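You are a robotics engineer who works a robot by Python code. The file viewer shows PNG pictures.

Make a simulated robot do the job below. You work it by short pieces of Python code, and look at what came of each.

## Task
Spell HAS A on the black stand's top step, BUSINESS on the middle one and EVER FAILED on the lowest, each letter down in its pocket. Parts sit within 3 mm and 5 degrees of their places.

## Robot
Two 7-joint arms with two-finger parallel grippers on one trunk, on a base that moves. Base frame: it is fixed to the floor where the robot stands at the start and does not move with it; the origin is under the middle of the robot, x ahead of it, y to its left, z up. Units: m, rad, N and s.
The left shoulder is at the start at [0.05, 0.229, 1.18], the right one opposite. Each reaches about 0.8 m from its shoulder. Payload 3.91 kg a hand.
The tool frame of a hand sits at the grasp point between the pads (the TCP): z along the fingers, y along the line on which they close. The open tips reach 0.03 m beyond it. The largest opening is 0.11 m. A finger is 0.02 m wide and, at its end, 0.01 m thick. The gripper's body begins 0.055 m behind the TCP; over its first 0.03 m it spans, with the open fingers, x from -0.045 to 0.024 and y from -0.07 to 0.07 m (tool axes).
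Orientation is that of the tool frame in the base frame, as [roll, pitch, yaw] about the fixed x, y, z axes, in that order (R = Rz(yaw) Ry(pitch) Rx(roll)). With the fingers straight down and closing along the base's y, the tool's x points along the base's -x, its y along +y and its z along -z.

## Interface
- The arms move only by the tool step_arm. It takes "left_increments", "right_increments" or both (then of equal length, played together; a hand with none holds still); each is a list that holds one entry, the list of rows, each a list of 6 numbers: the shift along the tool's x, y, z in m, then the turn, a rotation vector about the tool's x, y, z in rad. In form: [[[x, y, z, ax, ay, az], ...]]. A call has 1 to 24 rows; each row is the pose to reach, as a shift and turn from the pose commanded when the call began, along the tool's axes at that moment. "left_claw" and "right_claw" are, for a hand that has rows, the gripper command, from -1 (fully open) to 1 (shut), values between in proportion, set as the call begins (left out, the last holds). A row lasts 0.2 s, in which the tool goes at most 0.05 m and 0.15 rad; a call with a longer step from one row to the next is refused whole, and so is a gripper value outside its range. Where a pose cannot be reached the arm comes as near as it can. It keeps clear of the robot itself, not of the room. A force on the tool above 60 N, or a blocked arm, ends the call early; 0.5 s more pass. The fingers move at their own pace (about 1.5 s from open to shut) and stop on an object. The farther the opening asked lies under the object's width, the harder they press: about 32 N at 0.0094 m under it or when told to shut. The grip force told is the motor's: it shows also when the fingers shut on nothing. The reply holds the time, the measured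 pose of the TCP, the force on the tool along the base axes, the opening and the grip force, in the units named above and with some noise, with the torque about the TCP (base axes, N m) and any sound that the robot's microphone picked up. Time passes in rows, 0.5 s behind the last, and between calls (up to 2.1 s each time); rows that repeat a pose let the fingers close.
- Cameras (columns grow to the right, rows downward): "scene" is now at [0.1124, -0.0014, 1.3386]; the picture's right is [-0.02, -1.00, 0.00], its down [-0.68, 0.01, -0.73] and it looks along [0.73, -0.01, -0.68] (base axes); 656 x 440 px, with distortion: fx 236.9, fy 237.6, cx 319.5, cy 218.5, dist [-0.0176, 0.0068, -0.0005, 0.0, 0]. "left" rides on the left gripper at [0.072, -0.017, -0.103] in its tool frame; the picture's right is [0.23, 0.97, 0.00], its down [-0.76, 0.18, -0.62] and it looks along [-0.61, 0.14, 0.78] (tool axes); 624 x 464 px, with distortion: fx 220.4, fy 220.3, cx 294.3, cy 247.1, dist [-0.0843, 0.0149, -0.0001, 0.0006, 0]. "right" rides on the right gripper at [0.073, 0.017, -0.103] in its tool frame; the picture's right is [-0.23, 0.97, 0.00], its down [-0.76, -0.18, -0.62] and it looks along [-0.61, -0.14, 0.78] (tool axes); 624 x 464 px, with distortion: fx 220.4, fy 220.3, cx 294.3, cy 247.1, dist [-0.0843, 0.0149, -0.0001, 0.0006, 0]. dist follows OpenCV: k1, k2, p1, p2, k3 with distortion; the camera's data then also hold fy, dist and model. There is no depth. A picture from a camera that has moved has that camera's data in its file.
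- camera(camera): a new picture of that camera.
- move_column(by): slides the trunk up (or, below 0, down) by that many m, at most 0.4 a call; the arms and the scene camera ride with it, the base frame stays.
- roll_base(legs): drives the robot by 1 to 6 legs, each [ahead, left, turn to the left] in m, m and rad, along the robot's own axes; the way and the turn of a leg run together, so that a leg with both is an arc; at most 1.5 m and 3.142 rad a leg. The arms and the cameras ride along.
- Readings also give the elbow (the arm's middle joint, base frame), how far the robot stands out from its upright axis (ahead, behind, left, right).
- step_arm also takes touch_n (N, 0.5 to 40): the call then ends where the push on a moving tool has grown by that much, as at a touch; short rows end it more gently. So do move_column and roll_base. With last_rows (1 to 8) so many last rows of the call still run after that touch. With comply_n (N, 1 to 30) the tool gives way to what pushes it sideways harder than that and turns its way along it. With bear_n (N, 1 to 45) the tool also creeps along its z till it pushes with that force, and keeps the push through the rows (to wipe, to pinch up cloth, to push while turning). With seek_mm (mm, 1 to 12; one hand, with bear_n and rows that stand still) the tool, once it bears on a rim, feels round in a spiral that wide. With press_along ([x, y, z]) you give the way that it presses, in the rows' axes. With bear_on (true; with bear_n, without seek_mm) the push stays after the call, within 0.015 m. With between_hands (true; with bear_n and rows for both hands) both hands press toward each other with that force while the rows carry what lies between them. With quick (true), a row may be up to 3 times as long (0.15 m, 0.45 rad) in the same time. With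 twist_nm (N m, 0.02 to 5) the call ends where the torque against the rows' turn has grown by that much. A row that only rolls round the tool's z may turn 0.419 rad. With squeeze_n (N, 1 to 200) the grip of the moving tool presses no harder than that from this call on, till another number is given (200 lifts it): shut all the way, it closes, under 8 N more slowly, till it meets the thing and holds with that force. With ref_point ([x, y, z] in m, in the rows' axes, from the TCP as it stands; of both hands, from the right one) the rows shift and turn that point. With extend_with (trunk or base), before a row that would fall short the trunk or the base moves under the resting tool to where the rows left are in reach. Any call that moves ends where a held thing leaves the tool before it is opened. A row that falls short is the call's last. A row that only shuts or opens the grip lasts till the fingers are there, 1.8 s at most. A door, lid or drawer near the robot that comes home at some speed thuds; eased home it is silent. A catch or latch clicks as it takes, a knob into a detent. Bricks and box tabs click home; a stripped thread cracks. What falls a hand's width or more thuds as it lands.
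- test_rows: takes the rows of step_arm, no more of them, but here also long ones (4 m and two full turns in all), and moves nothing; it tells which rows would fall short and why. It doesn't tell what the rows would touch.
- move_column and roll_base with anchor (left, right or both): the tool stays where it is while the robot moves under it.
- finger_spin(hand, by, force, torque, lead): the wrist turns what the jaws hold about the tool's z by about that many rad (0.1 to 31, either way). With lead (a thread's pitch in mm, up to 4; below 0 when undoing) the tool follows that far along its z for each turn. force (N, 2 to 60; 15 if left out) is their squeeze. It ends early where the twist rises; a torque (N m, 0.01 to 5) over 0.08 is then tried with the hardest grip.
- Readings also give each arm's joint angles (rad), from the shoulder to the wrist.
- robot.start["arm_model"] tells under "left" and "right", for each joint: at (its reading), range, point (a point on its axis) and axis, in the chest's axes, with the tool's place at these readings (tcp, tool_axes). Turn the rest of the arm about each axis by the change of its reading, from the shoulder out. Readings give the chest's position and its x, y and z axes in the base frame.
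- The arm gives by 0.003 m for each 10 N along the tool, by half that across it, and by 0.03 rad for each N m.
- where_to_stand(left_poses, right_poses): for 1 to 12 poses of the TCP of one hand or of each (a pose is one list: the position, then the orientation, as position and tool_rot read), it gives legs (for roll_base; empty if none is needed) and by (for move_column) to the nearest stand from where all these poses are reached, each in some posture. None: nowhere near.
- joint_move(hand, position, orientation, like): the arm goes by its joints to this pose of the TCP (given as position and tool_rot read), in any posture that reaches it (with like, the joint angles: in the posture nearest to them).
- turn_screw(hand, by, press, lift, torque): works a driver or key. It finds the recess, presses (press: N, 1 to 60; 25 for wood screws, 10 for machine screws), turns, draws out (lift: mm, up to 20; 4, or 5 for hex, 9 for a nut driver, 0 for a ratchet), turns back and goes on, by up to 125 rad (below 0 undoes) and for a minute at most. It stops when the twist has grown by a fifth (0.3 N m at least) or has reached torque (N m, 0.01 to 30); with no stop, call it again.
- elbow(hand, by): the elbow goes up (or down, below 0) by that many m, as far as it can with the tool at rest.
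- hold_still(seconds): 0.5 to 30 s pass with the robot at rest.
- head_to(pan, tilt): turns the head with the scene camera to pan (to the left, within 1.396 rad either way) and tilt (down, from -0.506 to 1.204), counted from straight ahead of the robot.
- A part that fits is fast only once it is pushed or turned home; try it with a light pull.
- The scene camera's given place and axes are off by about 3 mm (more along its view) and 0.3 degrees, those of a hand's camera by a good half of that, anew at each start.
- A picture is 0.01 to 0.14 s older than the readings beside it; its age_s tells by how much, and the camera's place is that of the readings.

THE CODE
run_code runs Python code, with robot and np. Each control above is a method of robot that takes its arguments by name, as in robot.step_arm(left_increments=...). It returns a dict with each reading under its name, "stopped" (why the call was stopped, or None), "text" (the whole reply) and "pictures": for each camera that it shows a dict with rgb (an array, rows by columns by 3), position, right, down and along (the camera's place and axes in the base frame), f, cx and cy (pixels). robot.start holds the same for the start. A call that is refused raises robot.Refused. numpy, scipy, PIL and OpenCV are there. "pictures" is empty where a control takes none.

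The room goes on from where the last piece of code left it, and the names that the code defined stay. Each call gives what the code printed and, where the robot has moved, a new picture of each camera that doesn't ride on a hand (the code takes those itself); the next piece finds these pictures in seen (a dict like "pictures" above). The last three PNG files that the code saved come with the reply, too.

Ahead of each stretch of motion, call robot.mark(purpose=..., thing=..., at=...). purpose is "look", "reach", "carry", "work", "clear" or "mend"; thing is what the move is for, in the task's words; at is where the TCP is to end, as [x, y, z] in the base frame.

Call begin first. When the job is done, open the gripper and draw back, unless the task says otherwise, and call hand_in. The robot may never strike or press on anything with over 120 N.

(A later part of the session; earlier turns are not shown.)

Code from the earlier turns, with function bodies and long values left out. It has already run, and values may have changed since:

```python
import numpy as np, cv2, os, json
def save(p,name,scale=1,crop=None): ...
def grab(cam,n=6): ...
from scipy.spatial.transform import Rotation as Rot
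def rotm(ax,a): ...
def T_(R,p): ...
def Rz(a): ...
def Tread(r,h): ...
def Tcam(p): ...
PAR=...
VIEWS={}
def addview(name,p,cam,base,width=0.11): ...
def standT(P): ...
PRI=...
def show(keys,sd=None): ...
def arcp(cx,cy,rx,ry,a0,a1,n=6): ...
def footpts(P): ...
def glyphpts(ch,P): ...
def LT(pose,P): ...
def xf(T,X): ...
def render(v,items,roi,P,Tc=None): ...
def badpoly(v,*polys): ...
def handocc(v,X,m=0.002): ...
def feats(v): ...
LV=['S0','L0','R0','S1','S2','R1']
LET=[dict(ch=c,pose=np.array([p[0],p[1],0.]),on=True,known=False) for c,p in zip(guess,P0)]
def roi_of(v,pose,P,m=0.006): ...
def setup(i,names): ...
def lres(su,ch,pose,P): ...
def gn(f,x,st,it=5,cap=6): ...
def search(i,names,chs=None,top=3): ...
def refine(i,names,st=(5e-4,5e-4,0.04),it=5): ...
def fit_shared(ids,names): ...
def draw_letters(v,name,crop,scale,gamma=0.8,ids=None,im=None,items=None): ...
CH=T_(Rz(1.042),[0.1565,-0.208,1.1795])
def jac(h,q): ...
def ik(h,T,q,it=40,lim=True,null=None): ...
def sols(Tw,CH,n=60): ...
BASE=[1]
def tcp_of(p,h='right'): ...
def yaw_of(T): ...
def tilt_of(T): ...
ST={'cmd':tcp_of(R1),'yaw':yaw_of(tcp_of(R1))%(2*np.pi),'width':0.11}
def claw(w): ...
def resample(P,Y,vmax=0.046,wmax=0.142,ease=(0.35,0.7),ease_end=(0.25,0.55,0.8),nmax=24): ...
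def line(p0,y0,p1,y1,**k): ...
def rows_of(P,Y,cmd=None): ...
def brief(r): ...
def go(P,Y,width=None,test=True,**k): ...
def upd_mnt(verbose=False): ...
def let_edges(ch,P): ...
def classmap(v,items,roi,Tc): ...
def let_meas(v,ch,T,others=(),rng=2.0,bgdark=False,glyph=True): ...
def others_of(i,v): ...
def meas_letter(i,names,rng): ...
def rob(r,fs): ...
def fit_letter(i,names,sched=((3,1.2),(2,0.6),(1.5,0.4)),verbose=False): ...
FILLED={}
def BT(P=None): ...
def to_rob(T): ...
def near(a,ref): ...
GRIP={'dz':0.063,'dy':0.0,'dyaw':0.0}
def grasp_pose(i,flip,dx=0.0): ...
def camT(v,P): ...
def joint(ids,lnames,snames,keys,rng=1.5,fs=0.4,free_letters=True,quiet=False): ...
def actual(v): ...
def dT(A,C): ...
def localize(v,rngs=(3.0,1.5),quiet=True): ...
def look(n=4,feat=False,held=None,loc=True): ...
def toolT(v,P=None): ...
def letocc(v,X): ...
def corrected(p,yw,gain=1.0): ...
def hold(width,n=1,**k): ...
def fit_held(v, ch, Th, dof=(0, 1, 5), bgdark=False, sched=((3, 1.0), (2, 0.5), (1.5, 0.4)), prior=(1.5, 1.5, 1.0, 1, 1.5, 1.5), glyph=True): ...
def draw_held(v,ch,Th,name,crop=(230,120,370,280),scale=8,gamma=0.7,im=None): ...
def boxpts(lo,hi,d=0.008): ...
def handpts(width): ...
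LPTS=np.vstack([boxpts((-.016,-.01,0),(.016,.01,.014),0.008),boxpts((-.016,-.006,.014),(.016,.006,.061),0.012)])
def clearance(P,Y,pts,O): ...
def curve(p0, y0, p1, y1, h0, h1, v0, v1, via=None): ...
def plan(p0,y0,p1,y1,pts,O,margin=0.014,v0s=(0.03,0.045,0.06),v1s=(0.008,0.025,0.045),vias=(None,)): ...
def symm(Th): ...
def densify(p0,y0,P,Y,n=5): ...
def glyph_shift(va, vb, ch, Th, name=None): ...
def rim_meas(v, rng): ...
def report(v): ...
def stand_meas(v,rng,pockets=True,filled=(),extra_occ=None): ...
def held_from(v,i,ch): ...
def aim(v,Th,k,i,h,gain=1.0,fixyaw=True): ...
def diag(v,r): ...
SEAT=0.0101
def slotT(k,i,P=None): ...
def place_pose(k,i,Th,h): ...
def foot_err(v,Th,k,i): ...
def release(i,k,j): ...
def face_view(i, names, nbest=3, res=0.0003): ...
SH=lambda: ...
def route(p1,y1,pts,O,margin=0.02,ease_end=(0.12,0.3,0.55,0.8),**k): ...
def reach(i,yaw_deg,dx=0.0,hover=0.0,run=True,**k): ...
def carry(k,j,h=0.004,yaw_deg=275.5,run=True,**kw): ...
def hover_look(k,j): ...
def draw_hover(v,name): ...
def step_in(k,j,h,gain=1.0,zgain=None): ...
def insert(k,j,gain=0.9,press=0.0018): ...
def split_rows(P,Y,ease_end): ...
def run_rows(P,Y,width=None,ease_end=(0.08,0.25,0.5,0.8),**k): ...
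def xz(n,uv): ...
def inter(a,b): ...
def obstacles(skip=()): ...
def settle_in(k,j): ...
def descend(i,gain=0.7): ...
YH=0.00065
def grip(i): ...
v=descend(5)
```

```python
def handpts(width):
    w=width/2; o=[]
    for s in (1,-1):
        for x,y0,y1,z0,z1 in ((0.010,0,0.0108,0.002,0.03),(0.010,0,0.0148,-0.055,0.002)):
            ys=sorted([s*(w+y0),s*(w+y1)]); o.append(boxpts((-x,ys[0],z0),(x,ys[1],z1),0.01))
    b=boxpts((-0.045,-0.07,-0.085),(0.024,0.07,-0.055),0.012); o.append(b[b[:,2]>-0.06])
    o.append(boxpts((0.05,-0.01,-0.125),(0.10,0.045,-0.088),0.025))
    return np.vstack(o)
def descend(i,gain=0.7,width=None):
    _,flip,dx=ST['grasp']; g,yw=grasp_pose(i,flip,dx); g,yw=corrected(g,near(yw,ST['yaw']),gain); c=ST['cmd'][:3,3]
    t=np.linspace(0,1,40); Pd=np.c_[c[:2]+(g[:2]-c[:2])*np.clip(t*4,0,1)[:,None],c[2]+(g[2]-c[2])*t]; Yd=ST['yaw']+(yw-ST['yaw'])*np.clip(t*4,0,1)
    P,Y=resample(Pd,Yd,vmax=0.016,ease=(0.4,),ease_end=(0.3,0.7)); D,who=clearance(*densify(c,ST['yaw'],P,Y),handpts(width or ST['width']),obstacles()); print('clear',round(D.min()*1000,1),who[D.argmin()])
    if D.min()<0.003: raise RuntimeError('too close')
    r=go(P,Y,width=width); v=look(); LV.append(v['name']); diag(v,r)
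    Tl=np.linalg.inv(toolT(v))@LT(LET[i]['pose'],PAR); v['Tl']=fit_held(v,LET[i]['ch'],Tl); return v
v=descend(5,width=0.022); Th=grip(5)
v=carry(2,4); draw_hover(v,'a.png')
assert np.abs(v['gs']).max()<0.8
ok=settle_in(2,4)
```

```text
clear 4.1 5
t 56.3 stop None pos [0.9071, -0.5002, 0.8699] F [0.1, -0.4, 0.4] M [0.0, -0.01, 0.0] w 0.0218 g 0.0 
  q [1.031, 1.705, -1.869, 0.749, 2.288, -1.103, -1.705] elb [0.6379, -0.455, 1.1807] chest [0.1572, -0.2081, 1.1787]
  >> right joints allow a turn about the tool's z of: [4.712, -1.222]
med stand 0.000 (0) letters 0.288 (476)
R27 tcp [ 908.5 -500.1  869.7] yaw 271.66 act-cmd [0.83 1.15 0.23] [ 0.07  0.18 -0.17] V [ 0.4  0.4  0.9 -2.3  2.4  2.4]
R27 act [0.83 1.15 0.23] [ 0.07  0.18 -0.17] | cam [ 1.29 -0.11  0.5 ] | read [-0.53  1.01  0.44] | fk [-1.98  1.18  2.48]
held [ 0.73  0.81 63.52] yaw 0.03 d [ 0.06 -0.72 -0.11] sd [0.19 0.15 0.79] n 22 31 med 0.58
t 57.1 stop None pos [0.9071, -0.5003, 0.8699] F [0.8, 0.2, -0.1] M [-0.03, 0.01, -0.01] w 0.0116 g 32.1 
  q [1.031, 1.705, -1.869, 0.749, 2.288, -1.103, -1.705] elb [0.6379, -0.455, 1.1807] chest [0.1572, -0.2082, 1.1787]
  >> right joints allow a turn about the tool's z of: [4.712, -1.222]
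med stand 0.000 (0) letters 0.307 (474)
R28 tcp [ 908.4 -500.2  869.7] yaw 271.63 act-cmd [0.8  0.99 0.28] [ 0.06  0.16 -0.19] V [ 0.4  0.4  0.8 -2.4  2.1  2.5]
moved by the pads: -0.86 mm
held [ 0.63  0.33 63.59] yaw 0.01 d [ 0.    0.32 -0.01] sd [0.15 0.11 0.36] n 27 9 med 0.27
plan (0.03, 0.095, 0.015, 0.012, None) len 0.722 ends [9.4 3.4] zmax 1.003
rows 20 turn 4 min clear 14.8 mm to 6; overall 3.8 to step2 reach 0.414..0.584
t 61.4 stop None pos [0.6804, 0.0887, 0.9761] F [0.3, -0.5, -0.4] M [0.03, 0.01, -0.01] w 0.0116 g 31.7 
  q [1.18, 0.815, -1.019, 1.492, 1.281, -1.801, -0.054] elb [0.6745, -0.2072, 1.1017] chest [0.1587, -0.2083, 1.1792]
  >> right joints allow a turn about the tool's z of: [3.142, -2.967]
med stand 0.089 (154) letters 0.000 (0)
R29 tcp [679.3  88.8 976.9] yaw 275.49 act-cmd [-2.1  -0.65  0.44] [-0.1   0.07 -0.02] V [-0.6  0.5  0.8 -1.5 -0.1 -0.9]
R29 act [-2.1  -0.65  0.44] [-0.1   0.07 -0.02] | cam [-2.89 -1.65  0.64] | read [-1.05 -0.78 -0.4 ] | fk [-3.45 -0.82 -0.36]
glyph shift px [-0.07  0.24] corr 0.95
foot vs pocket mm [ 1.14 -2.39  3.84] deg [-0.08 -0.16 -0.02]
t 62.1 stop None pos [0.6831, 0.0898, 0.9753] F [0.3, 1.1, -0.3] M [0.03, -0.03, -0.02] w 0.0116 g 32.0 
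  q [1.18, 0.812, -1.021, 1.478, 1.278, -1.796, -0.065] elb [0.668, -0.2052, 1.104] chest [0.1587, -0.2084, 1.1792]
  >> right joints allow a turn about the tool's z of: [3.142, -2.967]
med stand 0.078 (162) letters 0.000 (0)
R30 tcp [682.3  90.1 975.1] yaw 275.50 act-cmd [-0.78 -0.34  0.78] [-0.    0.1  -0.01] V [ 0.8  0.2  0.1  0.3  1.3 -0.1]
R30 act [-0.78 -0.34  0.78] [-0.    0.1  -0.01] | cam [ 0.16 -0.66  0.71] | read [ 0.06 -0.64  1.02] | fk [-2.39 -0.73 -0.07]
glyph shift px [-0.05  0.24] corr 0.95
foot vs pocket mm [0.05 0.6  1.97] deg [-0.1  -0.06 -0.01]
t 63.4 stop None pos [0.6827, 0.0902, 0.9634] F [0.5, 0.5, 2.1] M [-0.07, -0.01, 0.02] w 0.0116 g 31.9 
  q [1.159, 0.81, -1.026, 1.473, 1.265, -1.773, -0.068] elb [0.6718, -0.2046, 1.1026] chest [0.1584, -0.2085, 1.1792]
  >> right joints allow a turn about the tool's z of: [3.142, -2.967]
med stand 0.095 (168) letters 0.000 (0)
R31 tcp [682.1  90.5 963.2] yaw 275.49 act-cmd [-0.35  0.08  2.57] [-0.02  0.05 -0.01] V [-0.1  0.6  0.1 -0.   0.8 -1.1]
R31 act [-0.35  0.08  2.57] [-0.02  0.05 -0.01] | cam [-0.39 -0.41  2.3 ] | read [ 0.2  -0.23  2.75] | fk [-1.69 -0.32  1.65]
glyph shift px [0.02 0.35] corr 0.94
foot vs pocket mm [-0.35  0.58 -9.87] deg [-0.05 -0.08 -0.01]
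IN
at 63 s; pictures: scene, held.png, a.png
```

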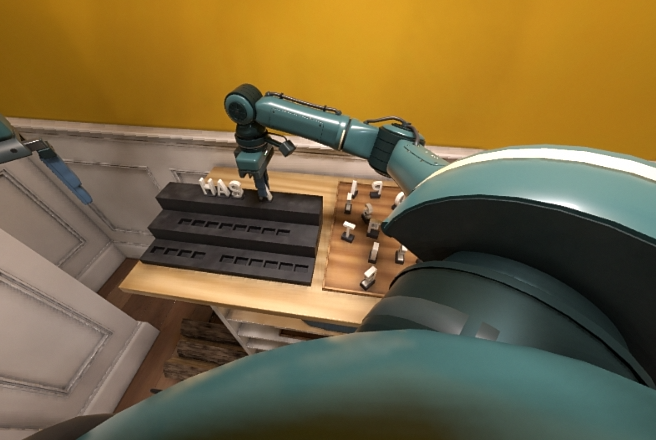

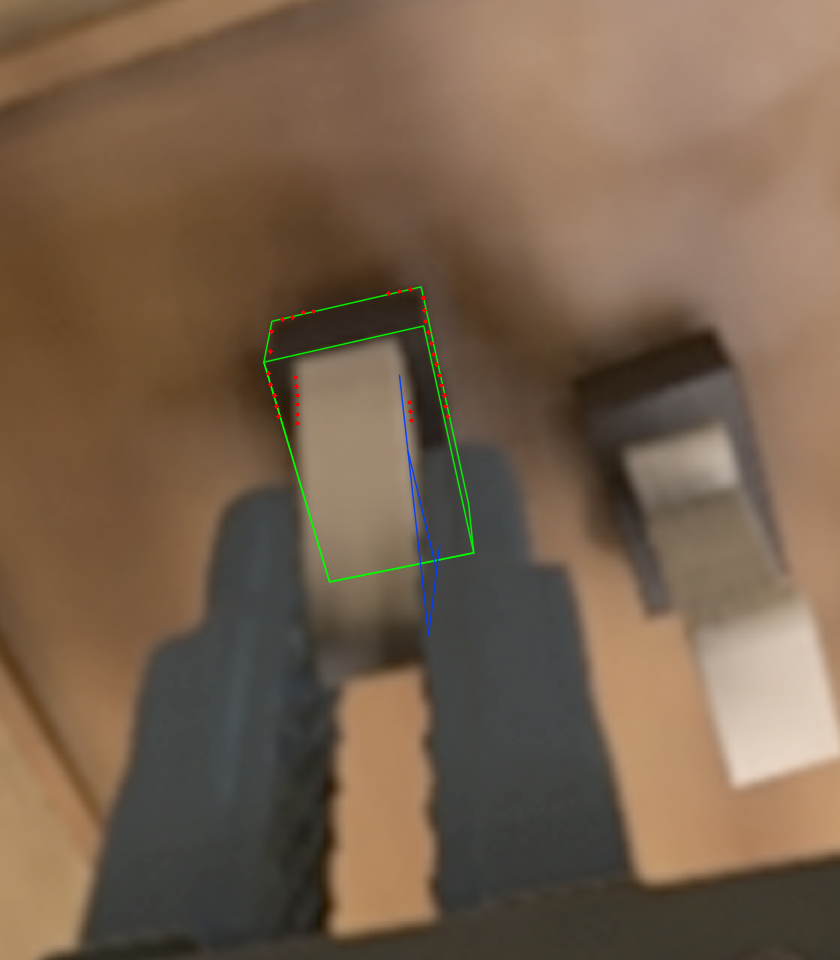

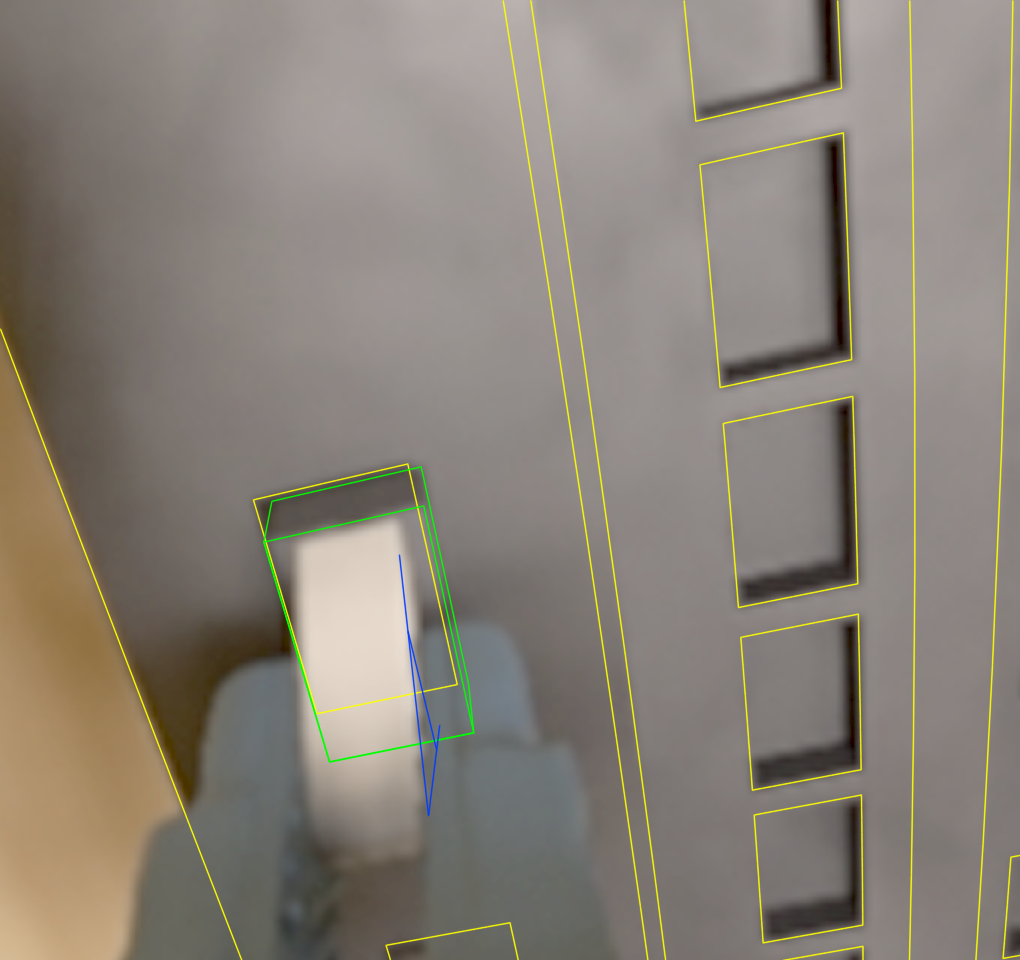

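```python
MU=np.array([0.00005,0.0004,0.0003]); OFFS=MU.copy()
def predicted(k,j,rho):
    # the foot's offset once the arm's lag has partly died away
    e=ST['v']['e'][0]; S=to_rob(slotT(k,j))[:3,:3]; err=ST['act'][:3,3]-ST['cmd'][:3,3]
    return e+S.T@((np.array(rho)-1)*(err-MU)),S
def step_in(k,j,h,rho=(0.4,0.65,0.5)):
    e,S=predicted(k,j,rho); rv=ST['v']['e'][1]; c=ST['cmd'][:3,3]
    d=np.array([-e[0],-e[1],h-e[2]]); p=c+S@d; y=ST['yaw']-(rv[2]*0.7 if abs(rv[2])>0.006 else 0)
    P=np.array([[p[0],p[1],c[2]+0.6*d[2]],p])
    r=go(P,np.full(len(P),y),touch_n=4,test=False)
    if r['stopped']: raise RuntimeError('touched')
    return hover_look(k,j)
def insert(k,j,press=0.0018):
    e,S=predicted(k,j,(0.7,0.8,0.7)); c=ST['cmd'][:3,3].copy(); lat=S@np.array([-e[0],-e[1],0]); h=e[2]
    zs=[min(h,0.0008)-h] if (h>0.0015 or np.linalg.norm(lat)>0.00025) else []
    zs+=[-h-d for d in (0.0015,0.0055,0.0095,SEAT+press)]
    P=np.array([c+lat+[0,0,z] for z in zs]); r=go(P,np.full(len(P),ST['yaw']),touch_n=7,test=False)
    v2=hover_look(k,j); ok=v2['e'][0][2]<-0.009 and not r['stopped']
    print('IN' if ok else 'NOT IN'); return ok
def settle_in(k,j):
    def off(): return max(np.abs(ST['v']['e'][0][:2]).max(),np.abs(predicted(k,j,(0.5,0.7,0.5))[0][:2]).max())
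    if off()>0.0004:
        step_in(k,j,0.0016)
        if off()>0.0009: step_in(k,j,0.001,(0.6,0.75,0.8))
    if off()>0.0009: raise RuntimeError('not lined up')
    return insert(k,j)
def grip(i):
    ch=LET[i]['ch']; r=hold(0.0); LET[i]['on']=False
    if not 0.009<r['right_width']<0.014: raise RuntimeError('odd width')
    v=look(); T=np.linalg.inv(toolT(v))@LT(LET[i]['pose'],PAR)
    if ch in 'AHIUVT': T=symm(T)
    F=np.diag([1,-1,-1.]) if T[0,0]>0 else np.diag([-1,1,-1.])
    R=F@rotm((0,1,0),Rot.from_matrix(F.T@T[:3,:3]).as_rotvec()[1])
    print('moved by the pads: %.2f mm'%((YH-T[1,3])*1000))
    T=T_(R,[T[0,3],YH,T[2,3]]); Th=fit_held(v,ch,T,prior=(0.5,0.08,1,1,1.5,0.25)); v['Th']=Th; ST['held']=(i,ch,Th,v); draw_held(v,ch,Th,'held.png',scale=6)
    return Th
def check_reach(v):
    T=v['Tl']
    if abs(T[1,3]-YH)>0.003 or abs(T[2,3]-0.063)>0.003: raise RuntimeError('off at the grasp')
def do_place(k,j,**kw):
    v=carry(k,j,**kw); draw_hover(v,'a.png')
    assert np.abs(v['gs']).max()<0.8
    ok=settle_in(k,j); assert ok
v=release(5,2,4)
v=reach(6,281); check_reach(v); Th=grip(6)
do_place(1,3)
```

```text
t 64.0 stop None pos [0.6809, 0.0915, 0.9637] F [-0.7, -0.3, -0.1] M [0.01, 0.01, 0.02] w 0.0284 g 0.1 
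  q [1.161, 0.806, -1.026, 1.471, 1.264, -1.773, -0.068] elb [0.6719, -0.2038, 1.099] chest [0.1588, -0.2083, 1.1791]
  >> right joints allow a turn about the tool's z of: [3.142, -2.967]
med stand 0.082 (162) letters 0.000 (0)
R32 tcp [681.9  91.7 962.5] yaw 275.55 act-cmd [-0.59  1.26 -0.18] [-0.08  0.09  0.04] V [ 0.8  0.7 -1.2  0.7  1.7  0. ]
plan (0.03, 0.04, 0.045, 0.012, None) len 0.710 ends [6.7 7.6] zmax 1.019
rows 19 turn 5 min clear 15.3 mm to 5; overall 6.0 to 5 reach 0.402..0.545
t 68.1 stop None pos [0.8677, -0.4868, 0.8704] F [-0.3, -0.7, -0.3] M [0.0, 0.03, 0.02] w 0.0284 g 0.1 
  q [1.093, 1.871, -1.85, 1.082, 2.107, -1.019, -1.677] elb [0.6079, -0.4908, 1.2091] chest [0.1587, -0.2084, 1.1788]
  >> right joints allow a turn about the tool's z of: [4.887, -1.396]
med stand 0.000 (0) letters 0.284 (446)
R33 tcp [ 869.5 -487.5  869.3] yaw 280.37 act-cmd [ 0.42  0.08 -0.16] [ 0.1   0.2  -0.34] V [ 0.3 -0.1 -0.1 -1.5  1.6  3.3]
R33 act [ 0.42  0.08 -0.16] [ 0.1   0.2  -0.34] | cam [ 0.92  0.06 -0.27] | read [-1.41  0.8   0.93] | fk [-2.09 -0.1  -0.02]
letter in tool [-0.42  0.68 63.15]
held [-0.38  0.66 63.15] yaw -0.06 d [-0.04 -0.02 -0.29] sd [0.11 0.1  0.59] n 42 39 med 0.22
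t 68.9 stop None pos [0.8677, -0.4869, 0.8704] F [-0.3, -1.0, 0.1] M [-0.02, 0.03, 0.02] w 0.0113 g 32.1 
  q [1.094, 1.873, -1.85, 1.082, 2.105, -1.019, -1.686] elb [0.6079, -0.4908, 1.2091] chest [0.1587, -0.2084, 1.1788]
  >> right joints allow a turn about the tool's z of: [4.887, -1.396]
med stand 0.000 (0) letters 0.273 (399)
R34 tcp [ 869.4 -487.8  869.5] yaw 280.82 act-cmd [ 0.25 -0.18  0.06] [0.17 0.12 0.11] V [ 0.6 -0.3 -0.7 -0.1  2.   3.5]
moved by the pads: 0.10 mm
held [-0.63  0.63 63.36] yaw 0.01 d [-0.04  0.02 -0.01] sd [0.11 0.07 0.23] n 35 1 med 0.16
plan (0.045, 0.04, 0.03, 0.115, None) len 0.859 ends [32.4  3.6] zmax 1.039
rows 23 turn -5 min clear 19.1 mm to 7; overall 4.1 to step1 reach 0.379..0.545
t 73.8 stop None pos [0.6015, 0.1786, 0.932] F [0.4, 0.6, -0.6] M [-0.01, 0.0, -0.01] w 0.0113 g 31.7 
  q [1.297, 0.529, -1.29, 1.279, 1.306, -1.637, 0.082] elb [0.64, -0.1187, 1.1083] chest [0.1583, -0.2086, 1.1777]
  >> right joints allow a turn about the tool's z of: [2.967, -2.967]
med stand 0.127 (146) letters 0.000 (0)
R35 tcp [601.9 179.  931.1] yaw 275.71 act-cmd [-0.97  0.19 -0.41] [-0.18  0.05  0.2 ] V [ 0.3  1.1  0.3 -0.6  2.4  0.2]
R35 act [-0.97  0.19 -0.41] [-0.18  0.05  0.2 ] | cam [-0.54 -0.98 -0.94] | read [-1.38 -0.16  0.45] | fk [-1.95 -0.11  1.95]
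glyph shift px [-0.16  0.83] corr 0.88
foot vs pocket mm [ 0.31 -1.11  3.29] deg [-0.07 -0.36  0.2 ]
Traceback (most recent call last):
  File "code48", line 47, in <module>
    do_place(1,3)
    ~~~~~~~~^^^^^
  File "code48", line 43, in do_place
    assert np.abs(v['gs']).max()<0.8
           ^^^^^^^^^^^^^^^^^^^^^^^^^
AssertionError
at 74 s; pictures: scene, held.png, a.png
```

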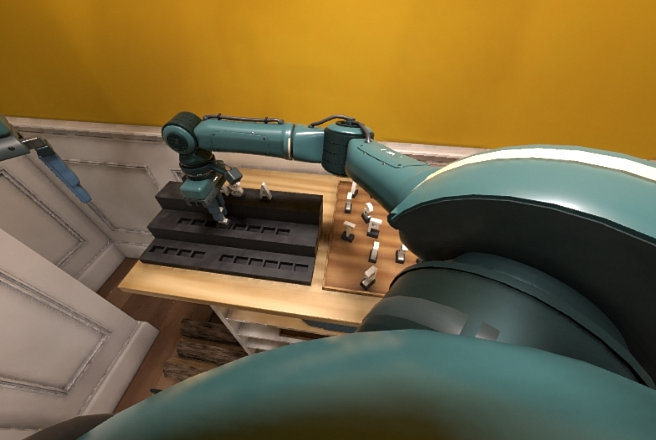

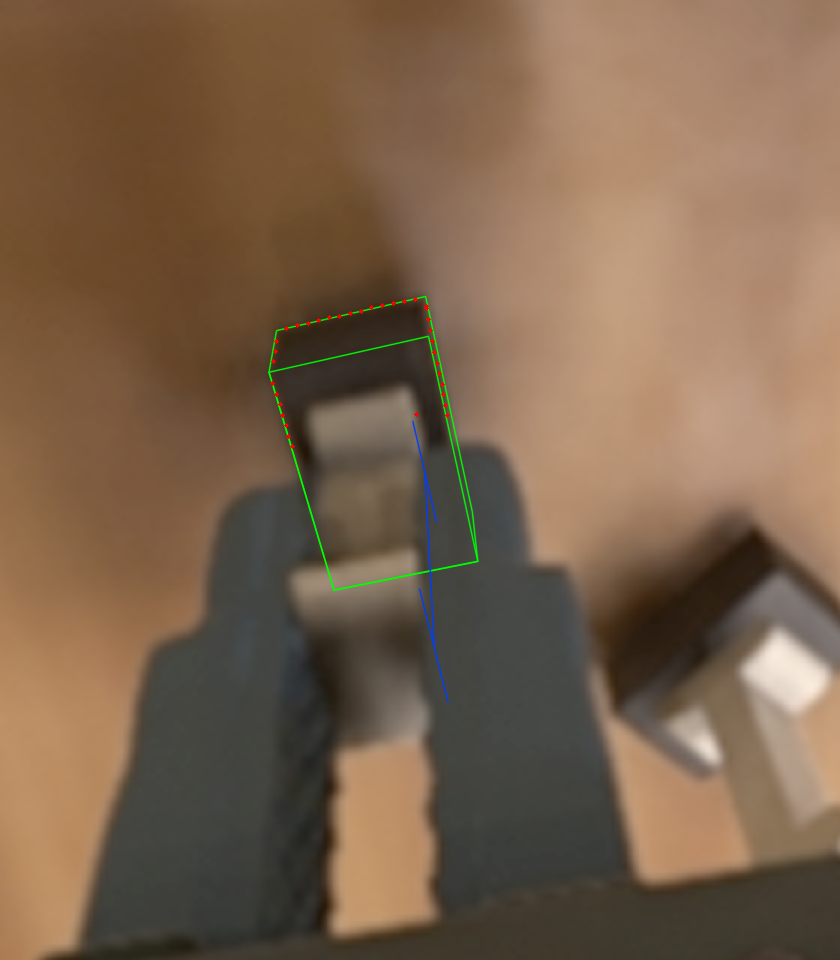

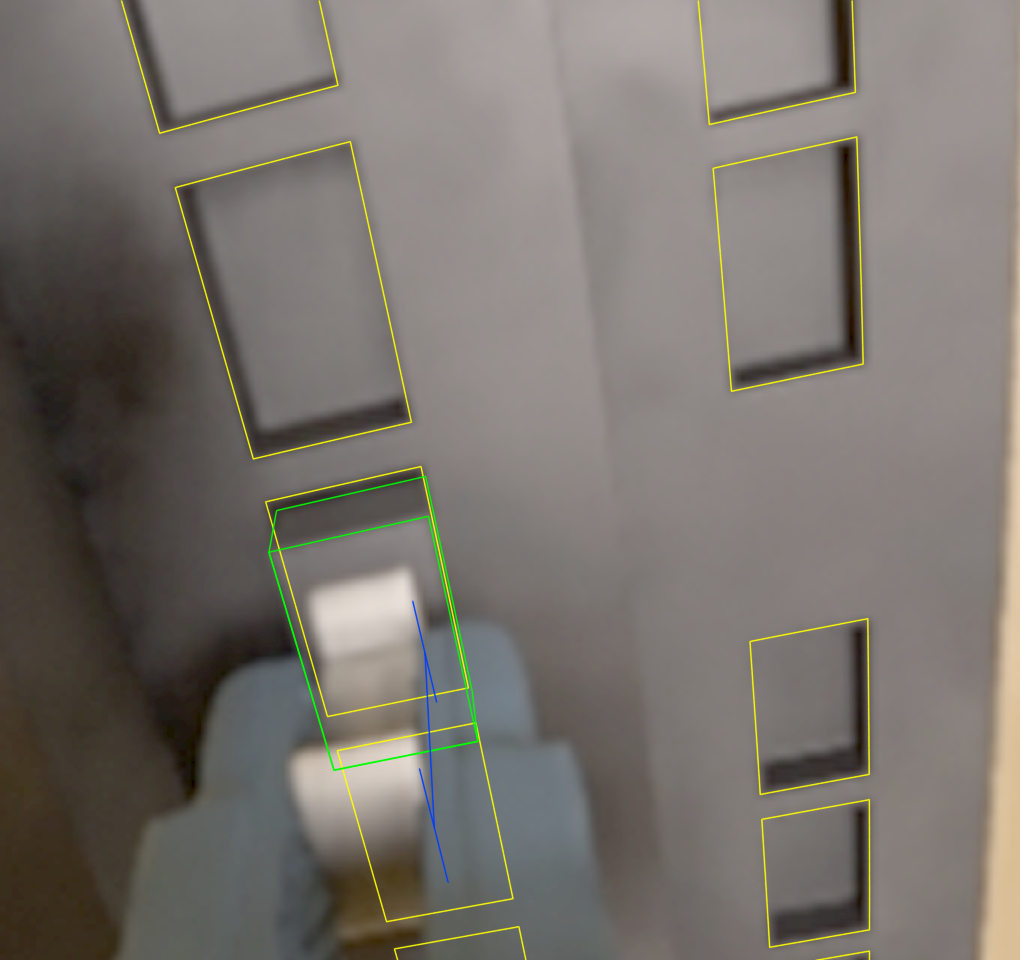

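```python
ok=settle_in(1,3); draw_hover(ST['v'],'a.png')
```

```text
t 74.7 stop None pos [0.6023, 0.1803, 0.9304] F [-1.1, -0.2, 0.3] M [0.02, 0.02, 0.02] w 0.0113 g 31.8 
  q [1.3, 0.527, -1.311, 1.271, 1.314, -1.618, 0.08] elb [0.6359, -0.1205, 1.1136] chest [0.1577, -0.2079, 1.1803]
  >> right joints allow a turn about the tool's z of: [2.967, -2.967]
med stand 0.147 (152) letters 0.000 (0)
R36 tcp [602.5 180.1 929.4] yaw 275.71 act-cmd [-0.8   0.99 -0.09] [-0.22  0.06  0.2 ] V [ 0.2  0.3  0.6 -0.9  0.8  0.6]
R36 act [-0.8   0.99 -0.09] [-0.22  0.06  0.2 ] | cam [-0.62  0.3   0.13] | read [-1.04  1.19  0.9 ] | fk [-2.7   0.48 -1.18]
glyph shift px [-0.2   0.89] corr 0.88
foot vs pocket mm [-0.73 -0.38  1.56] deg [-0.08 -0.4   0.2 ]
t 76.1 stop None pos [0.6024, 0.1785, 0.9177] F [0.4, -1.3, 4.2] M [-0.01, -0.01, 0.03] w 0.0113 g 31.4 
  q [1.279, 0.527, -1.314, 1.265, 1.302, -1.597, 0.075] elb [0.6359, -0.1192, 1.1052] chest [0.1575, -0.2082, 1.1803]
  >> right joints allow a turn about the tool's z of: [2.967, -2.967]
med stand 0.171 (148) letters 0.000 (0)
R37 tcp [603.2 178.7 917.7] yaw 275.64 act-cmd [-0.38  0.22  1.76] [-0.06  0.07  0.13] V [ 0.4 -0.1  0.5  0.7  2.7 -0.2]
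R37 act [-0.38  0.22  1.76] [-0.06  0.07  0.13] | cam [ 0.31 -0.03  2.22] | read [-1.14 -0.03  1.78] | fk [-2.31  0.12  0.36]
glyph shift px [-0.22  0.97] corr 0.86
foot vs pocket mm [  0.5    0.1  -10.16] deg [-0.08 -0.24  0.13]
IN
at 76 s; pictures: scene, a.png
```

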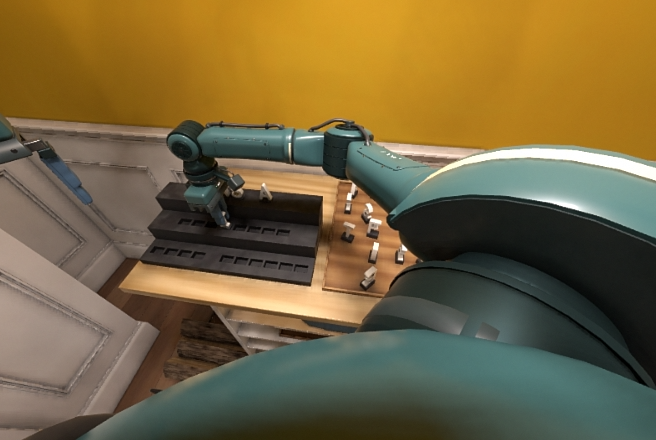

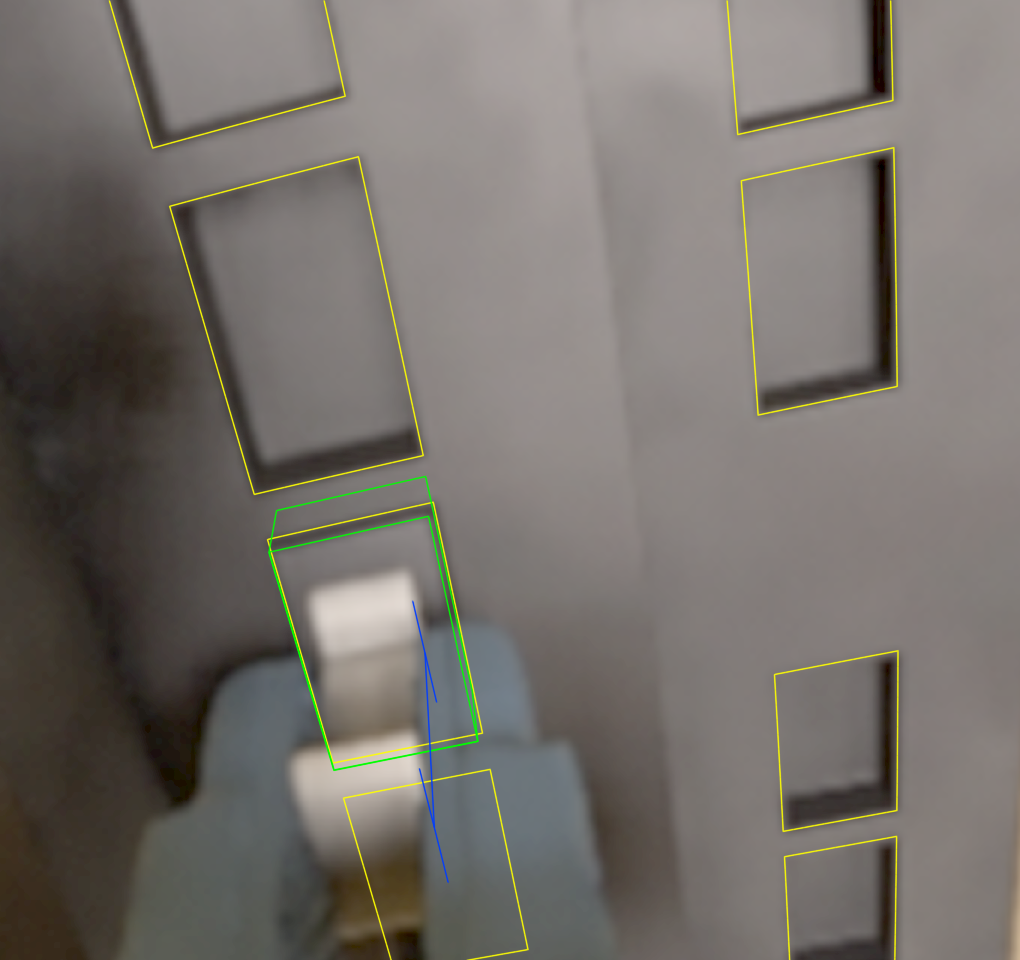

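```python
def plan(p0,y0,p1,y1,pts,O,margin=0.014,v0s=(0.03,0.045,0.06),v1s=(0.008,0.025,0.045),vias=(None,(-.05,0,0),(-.1,0,0),(.05,0,0),(.1,0,0)),rmin=0.25):
    D0=clearance(np.array([p0,p1]),[y0,y1],pts,O)[0]; cands=[]; sh=SH()-[0,0,0.19]
    rmin=min(rmin,np.linalg.norm(p0[:2]-sh[:2])-0.001,np.linalg.norm(p1[:2]-sh[:2])-0.001); rmin=max(rmin,0.234)
    for v0 in v0s:
        for e0 in (0.02,0.04,0.065,0.095,0.13):
            for v1 in v1s:
                for e1 in (0.012,0.03,0.05,0.08,0.115):
                    for via in vias:
                        P,Y=curve(p0,y0,p1,y1,v0+e0,v1+e1,v0,v1,None if via is None else np.array(via)); d=np.linalg.norm(P-sh,axis=1)
                        if d.min()<rmin or d.max()>0.602: continue
                        cands.append((np.linalg.norm(np.diff(P,axis=0),axis=1).sum()-0.15*(min(e0,.04)+min(e1,.03))+(0 if via is None else 0.1*abs(via[0])),P,Y,(v0,e0,v1,e1,via)))
    cands.sort(key=lambda c:c[0]); lastbad=[]
    for L,P,Y,inf in cands:
        s=np.r_[0,np.cumsum(np.maximum(np.linalg.norm(np.diff(P,axis=0),axis=1),np.abs(np.diff(Y))*0.05))]
        def chk(t):
            Q=np.stack([np.interp(t,s,P[:,k]) for k in range(3)],1); W=np.interp(t,s,Y); D,who=clearance(Q,W,pts,O)
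            n0=np.linalg.norm(Q[:,:2]-p0[:2],axis=1)+np.abs(W-y0)*0.02; n1=np.linalg.norm(Q[:,:2]-p1[:2],axis=1)+np.abs(W-y1)*0.02
            need=np.minimum(margin,np.minimum(D0[0]-0.001+0.5*n0,D0[1]-0.001+0.5*n1)); return D-need,D,who
        if lastbad and chk(np.array(lastbad[-5:])*s[-1])[0].min()<0: continue
        t=np.linspace(0,s[-1],int(s[-1]/0.008)); m,D,who=chk(t)
        if m.min()>=0:
            print('plan',inf,'len %.3f'%s[-1],'ends',np.round(D0*1000,1),'zmax %.3f'%P[:,2].max()); return P,Y
        lastbad.append(t[m.argmin()]/s[-1])
    raise RuntimeError('no path')
def do_place(k,j,**kw):
    v=carry(k,j,**kw); draw_hover(v,'a.png')
    assert np.abs(v['gs']).max()<1.2
    ok=settle_in(k,j); assert ok
v=release(6,1,3)
v=reach(17,356); check_reach(v); draw_letters(v,'b.png',(0,0,624,300),2.5,0.8); Th=grip(17)
```

```text
t 76.7 stop None pos [0.6028, 0.1785, 0.9165] F [-0.2, -0.5, 0.3] M [-0.01, -0.02, -0.03] w 0.0284 g 0.1 
  q [1.278, 0.529, -1.314, 1.267, 1.3, -1.595, 0.077] elb [0.6357, -0.1205, 1.1047] chest [0.1578, -0.2078, 1.1801]
  >> right joints allow a turn about the tool's z of: [2.967, -2.967]
med stand 0.165 (146) letters 0.000 (0)
R38 tcp [603.1 178.9 916.2] yaw 275.68 act-cmd [-0.46  0.38 -0.99] [-0.09  0.06  0.16] V [-0.5  0.4  0.9  0.1  1.4  0.1]
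plan (0.03, 0.04, 0.045, 0.03, None) len 0.496 ends [6.8 8. ] zmax 0.977
rows 15 turn 81 min clear 19.2 mm to 6; overall 6.5 to 6 reach 0.274..0.515
t 79.9 stop None pos [0.6335, -0.212, 0.8699] F [0.0, -0.5, 0.1] M [0.02, -0.03, 0.0] w 0.0284 g 0.1 
  q [0.956, 1.806, -1.531, 2.293, 1.288, -1.065, -1.466] elb [0.6247, -0.4708, 1.2099] chest [0.1569, -0.2076, 1.1779]
  >> right joints allow a turn about the tool's z of: [4.363, -1.571]
med stand 0.207 (75) letters 0.199 (653)
R39 tcp [ 633.6 -209.6  869.5] yaw 355.95 act-cmd [-0.76  1.28  0.02] [ 0.01  0.3  -0.16] V [-1.3  1.2  0.7 -1.1  1.1  0.1]
R39 act [-0.76  1.28  0.02] [ 0.01  0.3  -0.16] | cam [ 0.36 -0.26 -0.28] | read [-0.82 -1.16  0.43] | fk [-3.11 -0.78  0.7 ]
letter in tool [ 1.24  1.25 63.31]
held [ 1.44  0.8  63.31] yaw 0.29 d [ 0.21  0.45 -0.45] sd [0.26 0.11 0.59] n 16 41 med 0.46
t 80.7 stop None pos [0.6335, -0.212, 0.87] F [0.1, -0.6, 0.4] M [-0.04, 0.02, -0.01] w 0.0119 g 32.5 
  q [0.955, 1.806, -1.529, 2.293, 1.288, -1.066, -1.466] elb [0.6247, -0.4708, 1.2099] chest [0.1568, -0.2077, 1.1779]
  >> right joints allow a turn about the tool's z of: [4.363, -1.571]
med stand 0.221 (75) letters 0.182 (586)
R40 tcp [ 633.6 -209.5  869.6] yaw 355.93 act-cmd [-0.75  1.29  0.18] [ 0.01  0.28 -0.18] V [-1.3  1.2  0.7 -1.1  1.1  0.2]
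moved by the pads: -0.62 mm
held [ 1.14  0.63 63.47] yaw 0.01 d [-0.07  0.02 -0.01] sd [0.29 0.07 0.24] n 12 7 med 0.44
at 81 s; pictures: scene, b.png, held.png
```

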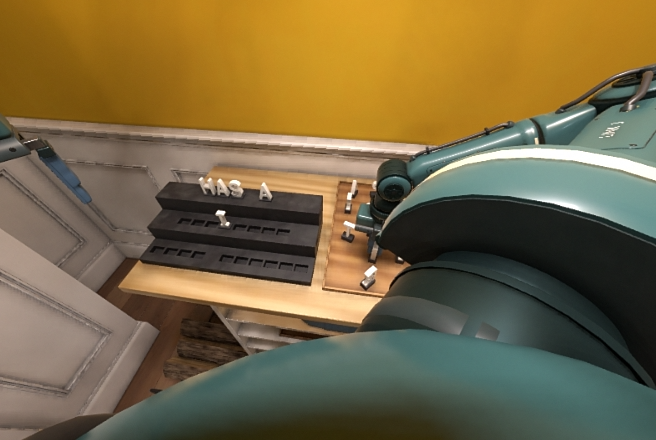

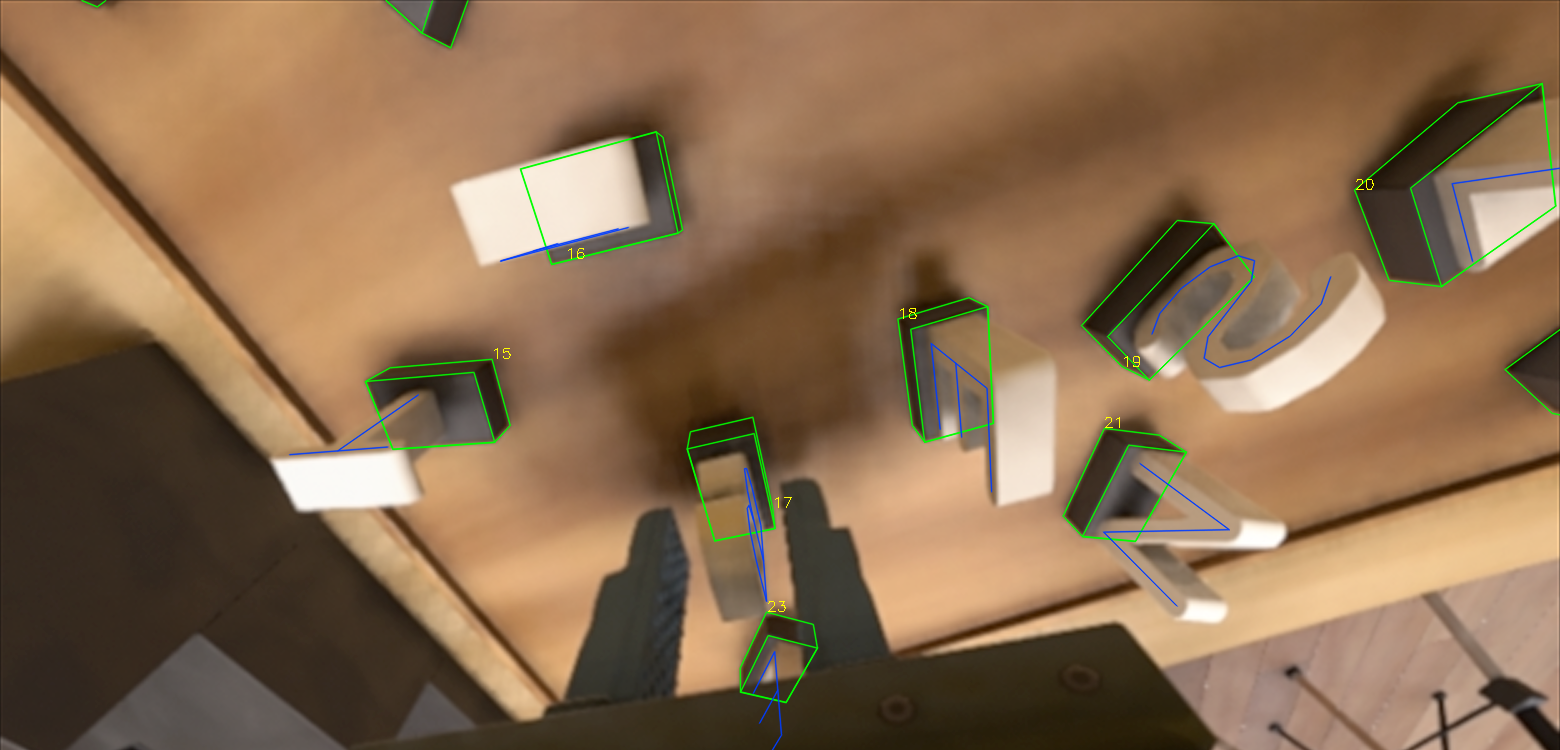

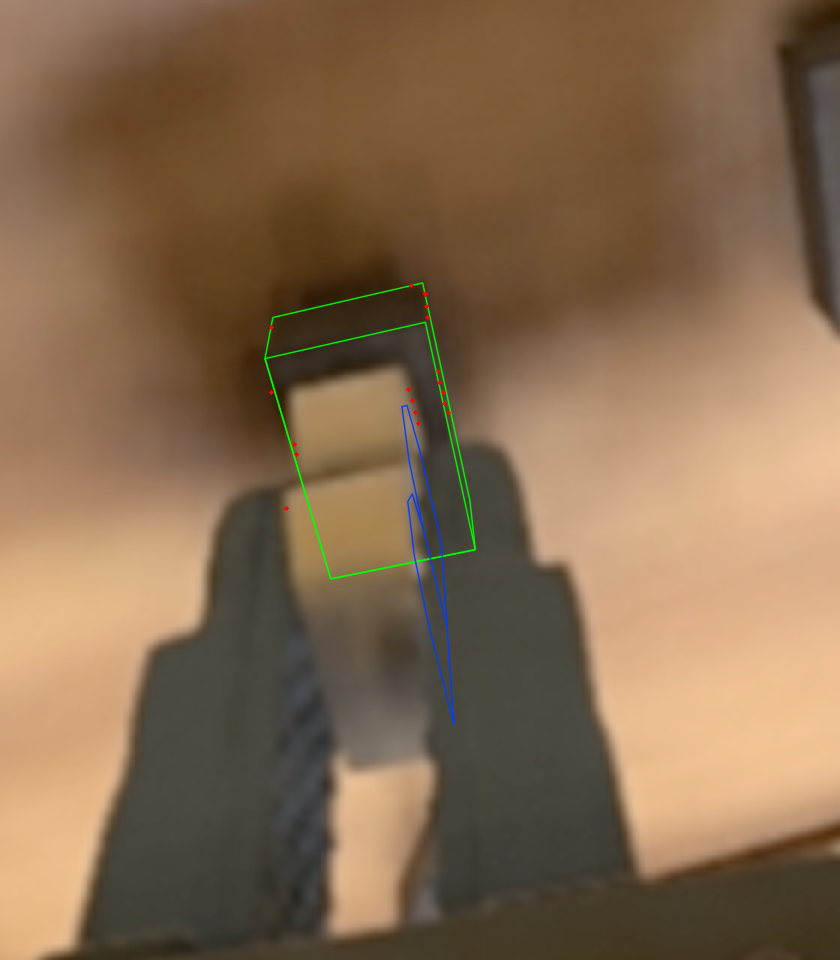

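```python
i,ch,Th,vg=ST['held']; c=ST['cmd'][:3,3].copy()
t=np.linspace(0,1,40)[:,None]; a=c+[0,0,0.03]; b=c+[0,0,0.095]; d=c+[0.004,0.035,0.10]
Pd=np.vstack([c+(a-c)*t,((1-t)**2*a+2*t*(1-t)*b+t*t*d)[1:]]); s=np.r_[0,np.cumsum(np.linalg.norm(np.diff(Pd,axis=0),axis=1))]; Yd=ST['yaw']-np.radians(15)*np.clip((s-0.03)/(s[-1]-0.03),0,1)
P,Y=resample(Pd,Yd,ease_end=(0.4,0.8)); pts=np.vstack([handpts(0.012),xf(Th,LPTS)])
D,who=clearance(*densify(c,ST['yaw'],P,Y),pts,obstacles()); print(D.min(),who[D.argmin()])
shift=np.array([-0.061,0.10,0]); D,who=clearance(P[-1]+shift*t,np.full(40,Y[-1]),pts,obstacles()); print(D.min(),who[D.argmin()]); assert D.min()>0.02
robot.mark(purpose='carry',thing='letter B',at=[float(x) for x in place_pose(1,0,Th,-SEAT)[0]])
r0=go(P,Y); v0=look(held=(ch,Th)); LV.append(v0['name']); La=grab('left',2); Sa=grab('scene',2)
fit_held(v0,ch,Th,prior=(1,1,1,1,1,1)); glyph_shift(vg,v0,ch,Th)
hd=1.0423; leg=[float(shift[0]*np.cos(hd)+shift[1]*np.sin(hd)),float(-shift[0]*np.sin(hd)+shift[1]*np.cos(hd)),0.0]; print(leg)
r1=robot.roll_base(legs=[leg]); brief(r1); print(r0['robot x, y, heading'],r1['robot x, y, heading'],r0['chest axes'],r1['chest axes'])
Lb=grab('left',2); Sb=grab('scene',4); Rb=grab('right',2)
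for a_,b_ in ((Tcam(La),Tcam(Lb)),(Tcam(Sa),Tcam(Sb)),(Tcam(v0['p']),Tcam(Rb)),(Tread(r0,'left'),Tread(r1,'left')),(Tread(r0,'right'),Tread(r1,'right'))):
    M=b_@np.linalg.inv(a_); print(xf(M,ST['cmd'][:3,3])-ST['cmd'][:3,3],np.degrees(Rot.from_matrix(M[:3,:3]).as_rotvec()))
```

```text
0.04044165389874299 18
0.04169511533835352 step1
t 82.1 stop None pos [0.6384, -0.1749, 0.9692] F [0.9, 0.3, -0.2] M [-0.02, 0.0, -0.01] w 0.0119 g 32.1 
  q [1.138, 1.798, -1.276, 2.33, 1.55, -1.408, -1.225] elb [0.6225, -0.4728, 1.2052] chest [0.157, -0.2082, 1.1814]
  >> right joints allow a turn about the tool's z of: [4.189, -1.745]
med stand 0.151 (118) letters 0.174 (604)
R41 tcp [ 638.8 -174.5  968.9] yaw 341.21 act-cmd [ 0.45  1.38 -0.54] [ 0.21 -0.2   0.1 ] V [-0.9  0.6  0.2  2.5  3.1  0.6]
held [ 1.1   0.38 63.47] yaw 0.60 d [-0.05  0.25 -0.59] sd [0.11 0.14 0.64] n 31 8 med 0.17
glyph shift px [ 0.41 -0.39] corr 0.81
[0.05559826636630348, 0.10310108038746038, 0.0]
t 83.8 stop None pos [0.577, -0.0787, 0.9693] F [1.0, -0.4, 0.7] M [0.02, 0.01, -0.03] w 0.0119 g 31.9 
  q [1.136, 1.796, -1.278, 2.328, 1.548, -1.407, -1.225] elb [0.5594, -0.3753, 1.2052] chest [0.0954, -0.1102, 1.1813]
[0.1604, -0.2102, 1.04] [0.0966, -0.1088, 1.041] [[0.5042, 0.8636, -0.0001], [-0.8636, 0.5042, 0.0001], [0.0001, 0.0001, 1.0]] [[0.5056, 0.8628, 0.0001], [-0.8628, 0.5056, 0.0005], [0.0004, -0.0004, 1.0]]
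[-0.0603  0.0988  0.0014] [-0.0613 -0.0547 -0.054 ]
[-0.0609  0.098  -0.0002] [ 0.026   0.0193 -0.0912]
[-0.059   0.099   0.0001] [-0.0876 -0.0169  0.1168]
[-0.0613  0.0979  0.0008] [-0.0988  0.058  -0.0573]
[-0.0614  0.0962  0.0001] [ 0.1085 -0.0368 -0.0001]
at 84 s; pictures: scene
```

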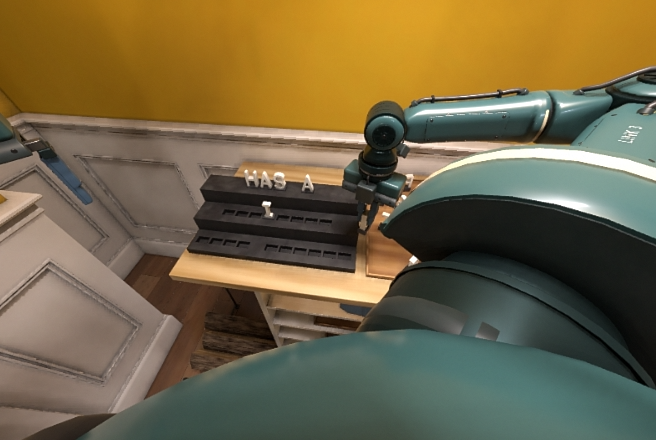

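```python
c=ST['cmd'][:3,3].copy(); Rb_=Rz(np.radians(-0.07)); M=T_(Rb_,c+[-0.0607,0.098,0]-Rb_@c)
ST['cmd']=M@ST['cmd']; ST['yaw']+=np.radians(-0.07); CH=M@CH; ST['r']=r1; print(CH[:3,3],SH())
BASE[0]=2; PAR['B2']=PAR['B1'].copy(); PRI['B2']=(PAR['B1'].copy(),np.array([.003,.003,.004]))
addview('S3',Sb,'scene',2)['name']='S3'; addview('L2',Lb,'left',2)['name']='L2'
for n in ('S3','L2'): VIEWS[n].update(filled=set(FILLED),placed=[(LET[i]['ch'],slotT(*s)) for s,i in FILLED.items()],present=set(),occ=letocc)
badpoly(VIEWS['S3'],[(340,100),(340,215),(358,240),(385,240),(420,160),(656,100)])
v=look(held=(ch,Th),loc=False)
ids=[i for i in v['present']]
for rng,fs in ((5,2),(3,.8),(1.5,.4)): sd=joint(ids,[v['name']],[v['name'],'S3','L2'],['B2'],rng,fs,free_letters=False)
show(['B1']); show(['B2','V_'+v['name'],'V_S3','V_L2']); ST['act']=actual(v); print(dT(ST['act'],ST['cmd'])); LV.append(v['name'])
fit_held(v,ch,Th,prior=(1,1,1,1,1,1))
save(v['p'],'r.png',2)
P,Y=carry(1,0,run=False,v0s=(0.0005,)); print(np.c_[P,np.degrees(Y)]); print(robot.test_rows(right_increments=[rows_of(P,Y)])['text'])
```

```text
[ 0.0958 -0.1094  1.1795] [ 0.3186 -0.182   1.1795]
R42 tcp [579.7 -76.  969. ] yaw 341.24 act-cmd [ 2.1   1.86 -0.44] [ 0.33 -0.18  0.2 ] V [0. 0. 0. 0. 0. 0.]
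med stand 0.096 (986) letters 0.193 (121)
med stand 0.089 (993) letters 0.172 (122)
med stand 0.086 (988) letters 0.136 (112)
B1 [ 1.31 -1.31 -0.11] 
B2 [ 0.67 -1.61  0.08] 
V_R42 [ 0.15  0.27  1.07 -1.29  1.44 -0.65] 
V_S3 [-0.19 -0.13  0.06  0.14 -0.89  0.51] 
V_L2 [-0.84 -0.56  0.16  1.09 -0.54  0.58] 
(array([ 1.07,  2.12, -1.02]), array([ 0.34, -0.1 ,  0.28]))
held [ 1.16  0.52 63.47] yaw 0.44 d [ 0.02  0.11 -0.43] sd [0.13 0.22 0.8 ] n 27 6 med 0.41
plan (0.0005, 0.02, 0.03, 0.05, None) len 0.434 ends [41.9  3.6] zmax 1.004
rows 13 turn -66 min clear 24.2 mm to 6; overall 4.1 to step1 reach 0.280..0.555
[[  0.5779  -0.0698   0.9824 338.4994]
 [  0.5791  -0.0394   0.9914 333.2856]
 [  0.5809   0.006    0.9948 325.8373]
 [  0.5827   0.0516   0.9975 318.389 ]
 [  0.5844   0.0971   1.0001 310.9407]
 [  0.5862   0.1426   1.0027 303.4924]
 [  0.588    0.1882   1.0043 296.0441]
 [  0.5897   0.2337   1.0019 288.5958]
 [  0.5915   0.2776   0.9902 281.1475]
 [  0.5922   0.2971   0.9641 275.6557]
 [  0.5922   0.2973   0.9435 275.4952]
 [  0.5922   0.2973   0.9344 275.4952]
 [  0.5922   0.2973   0.9317 275.4952]]
every row is in reach
at 84 s; pictures: scene, r.png
```

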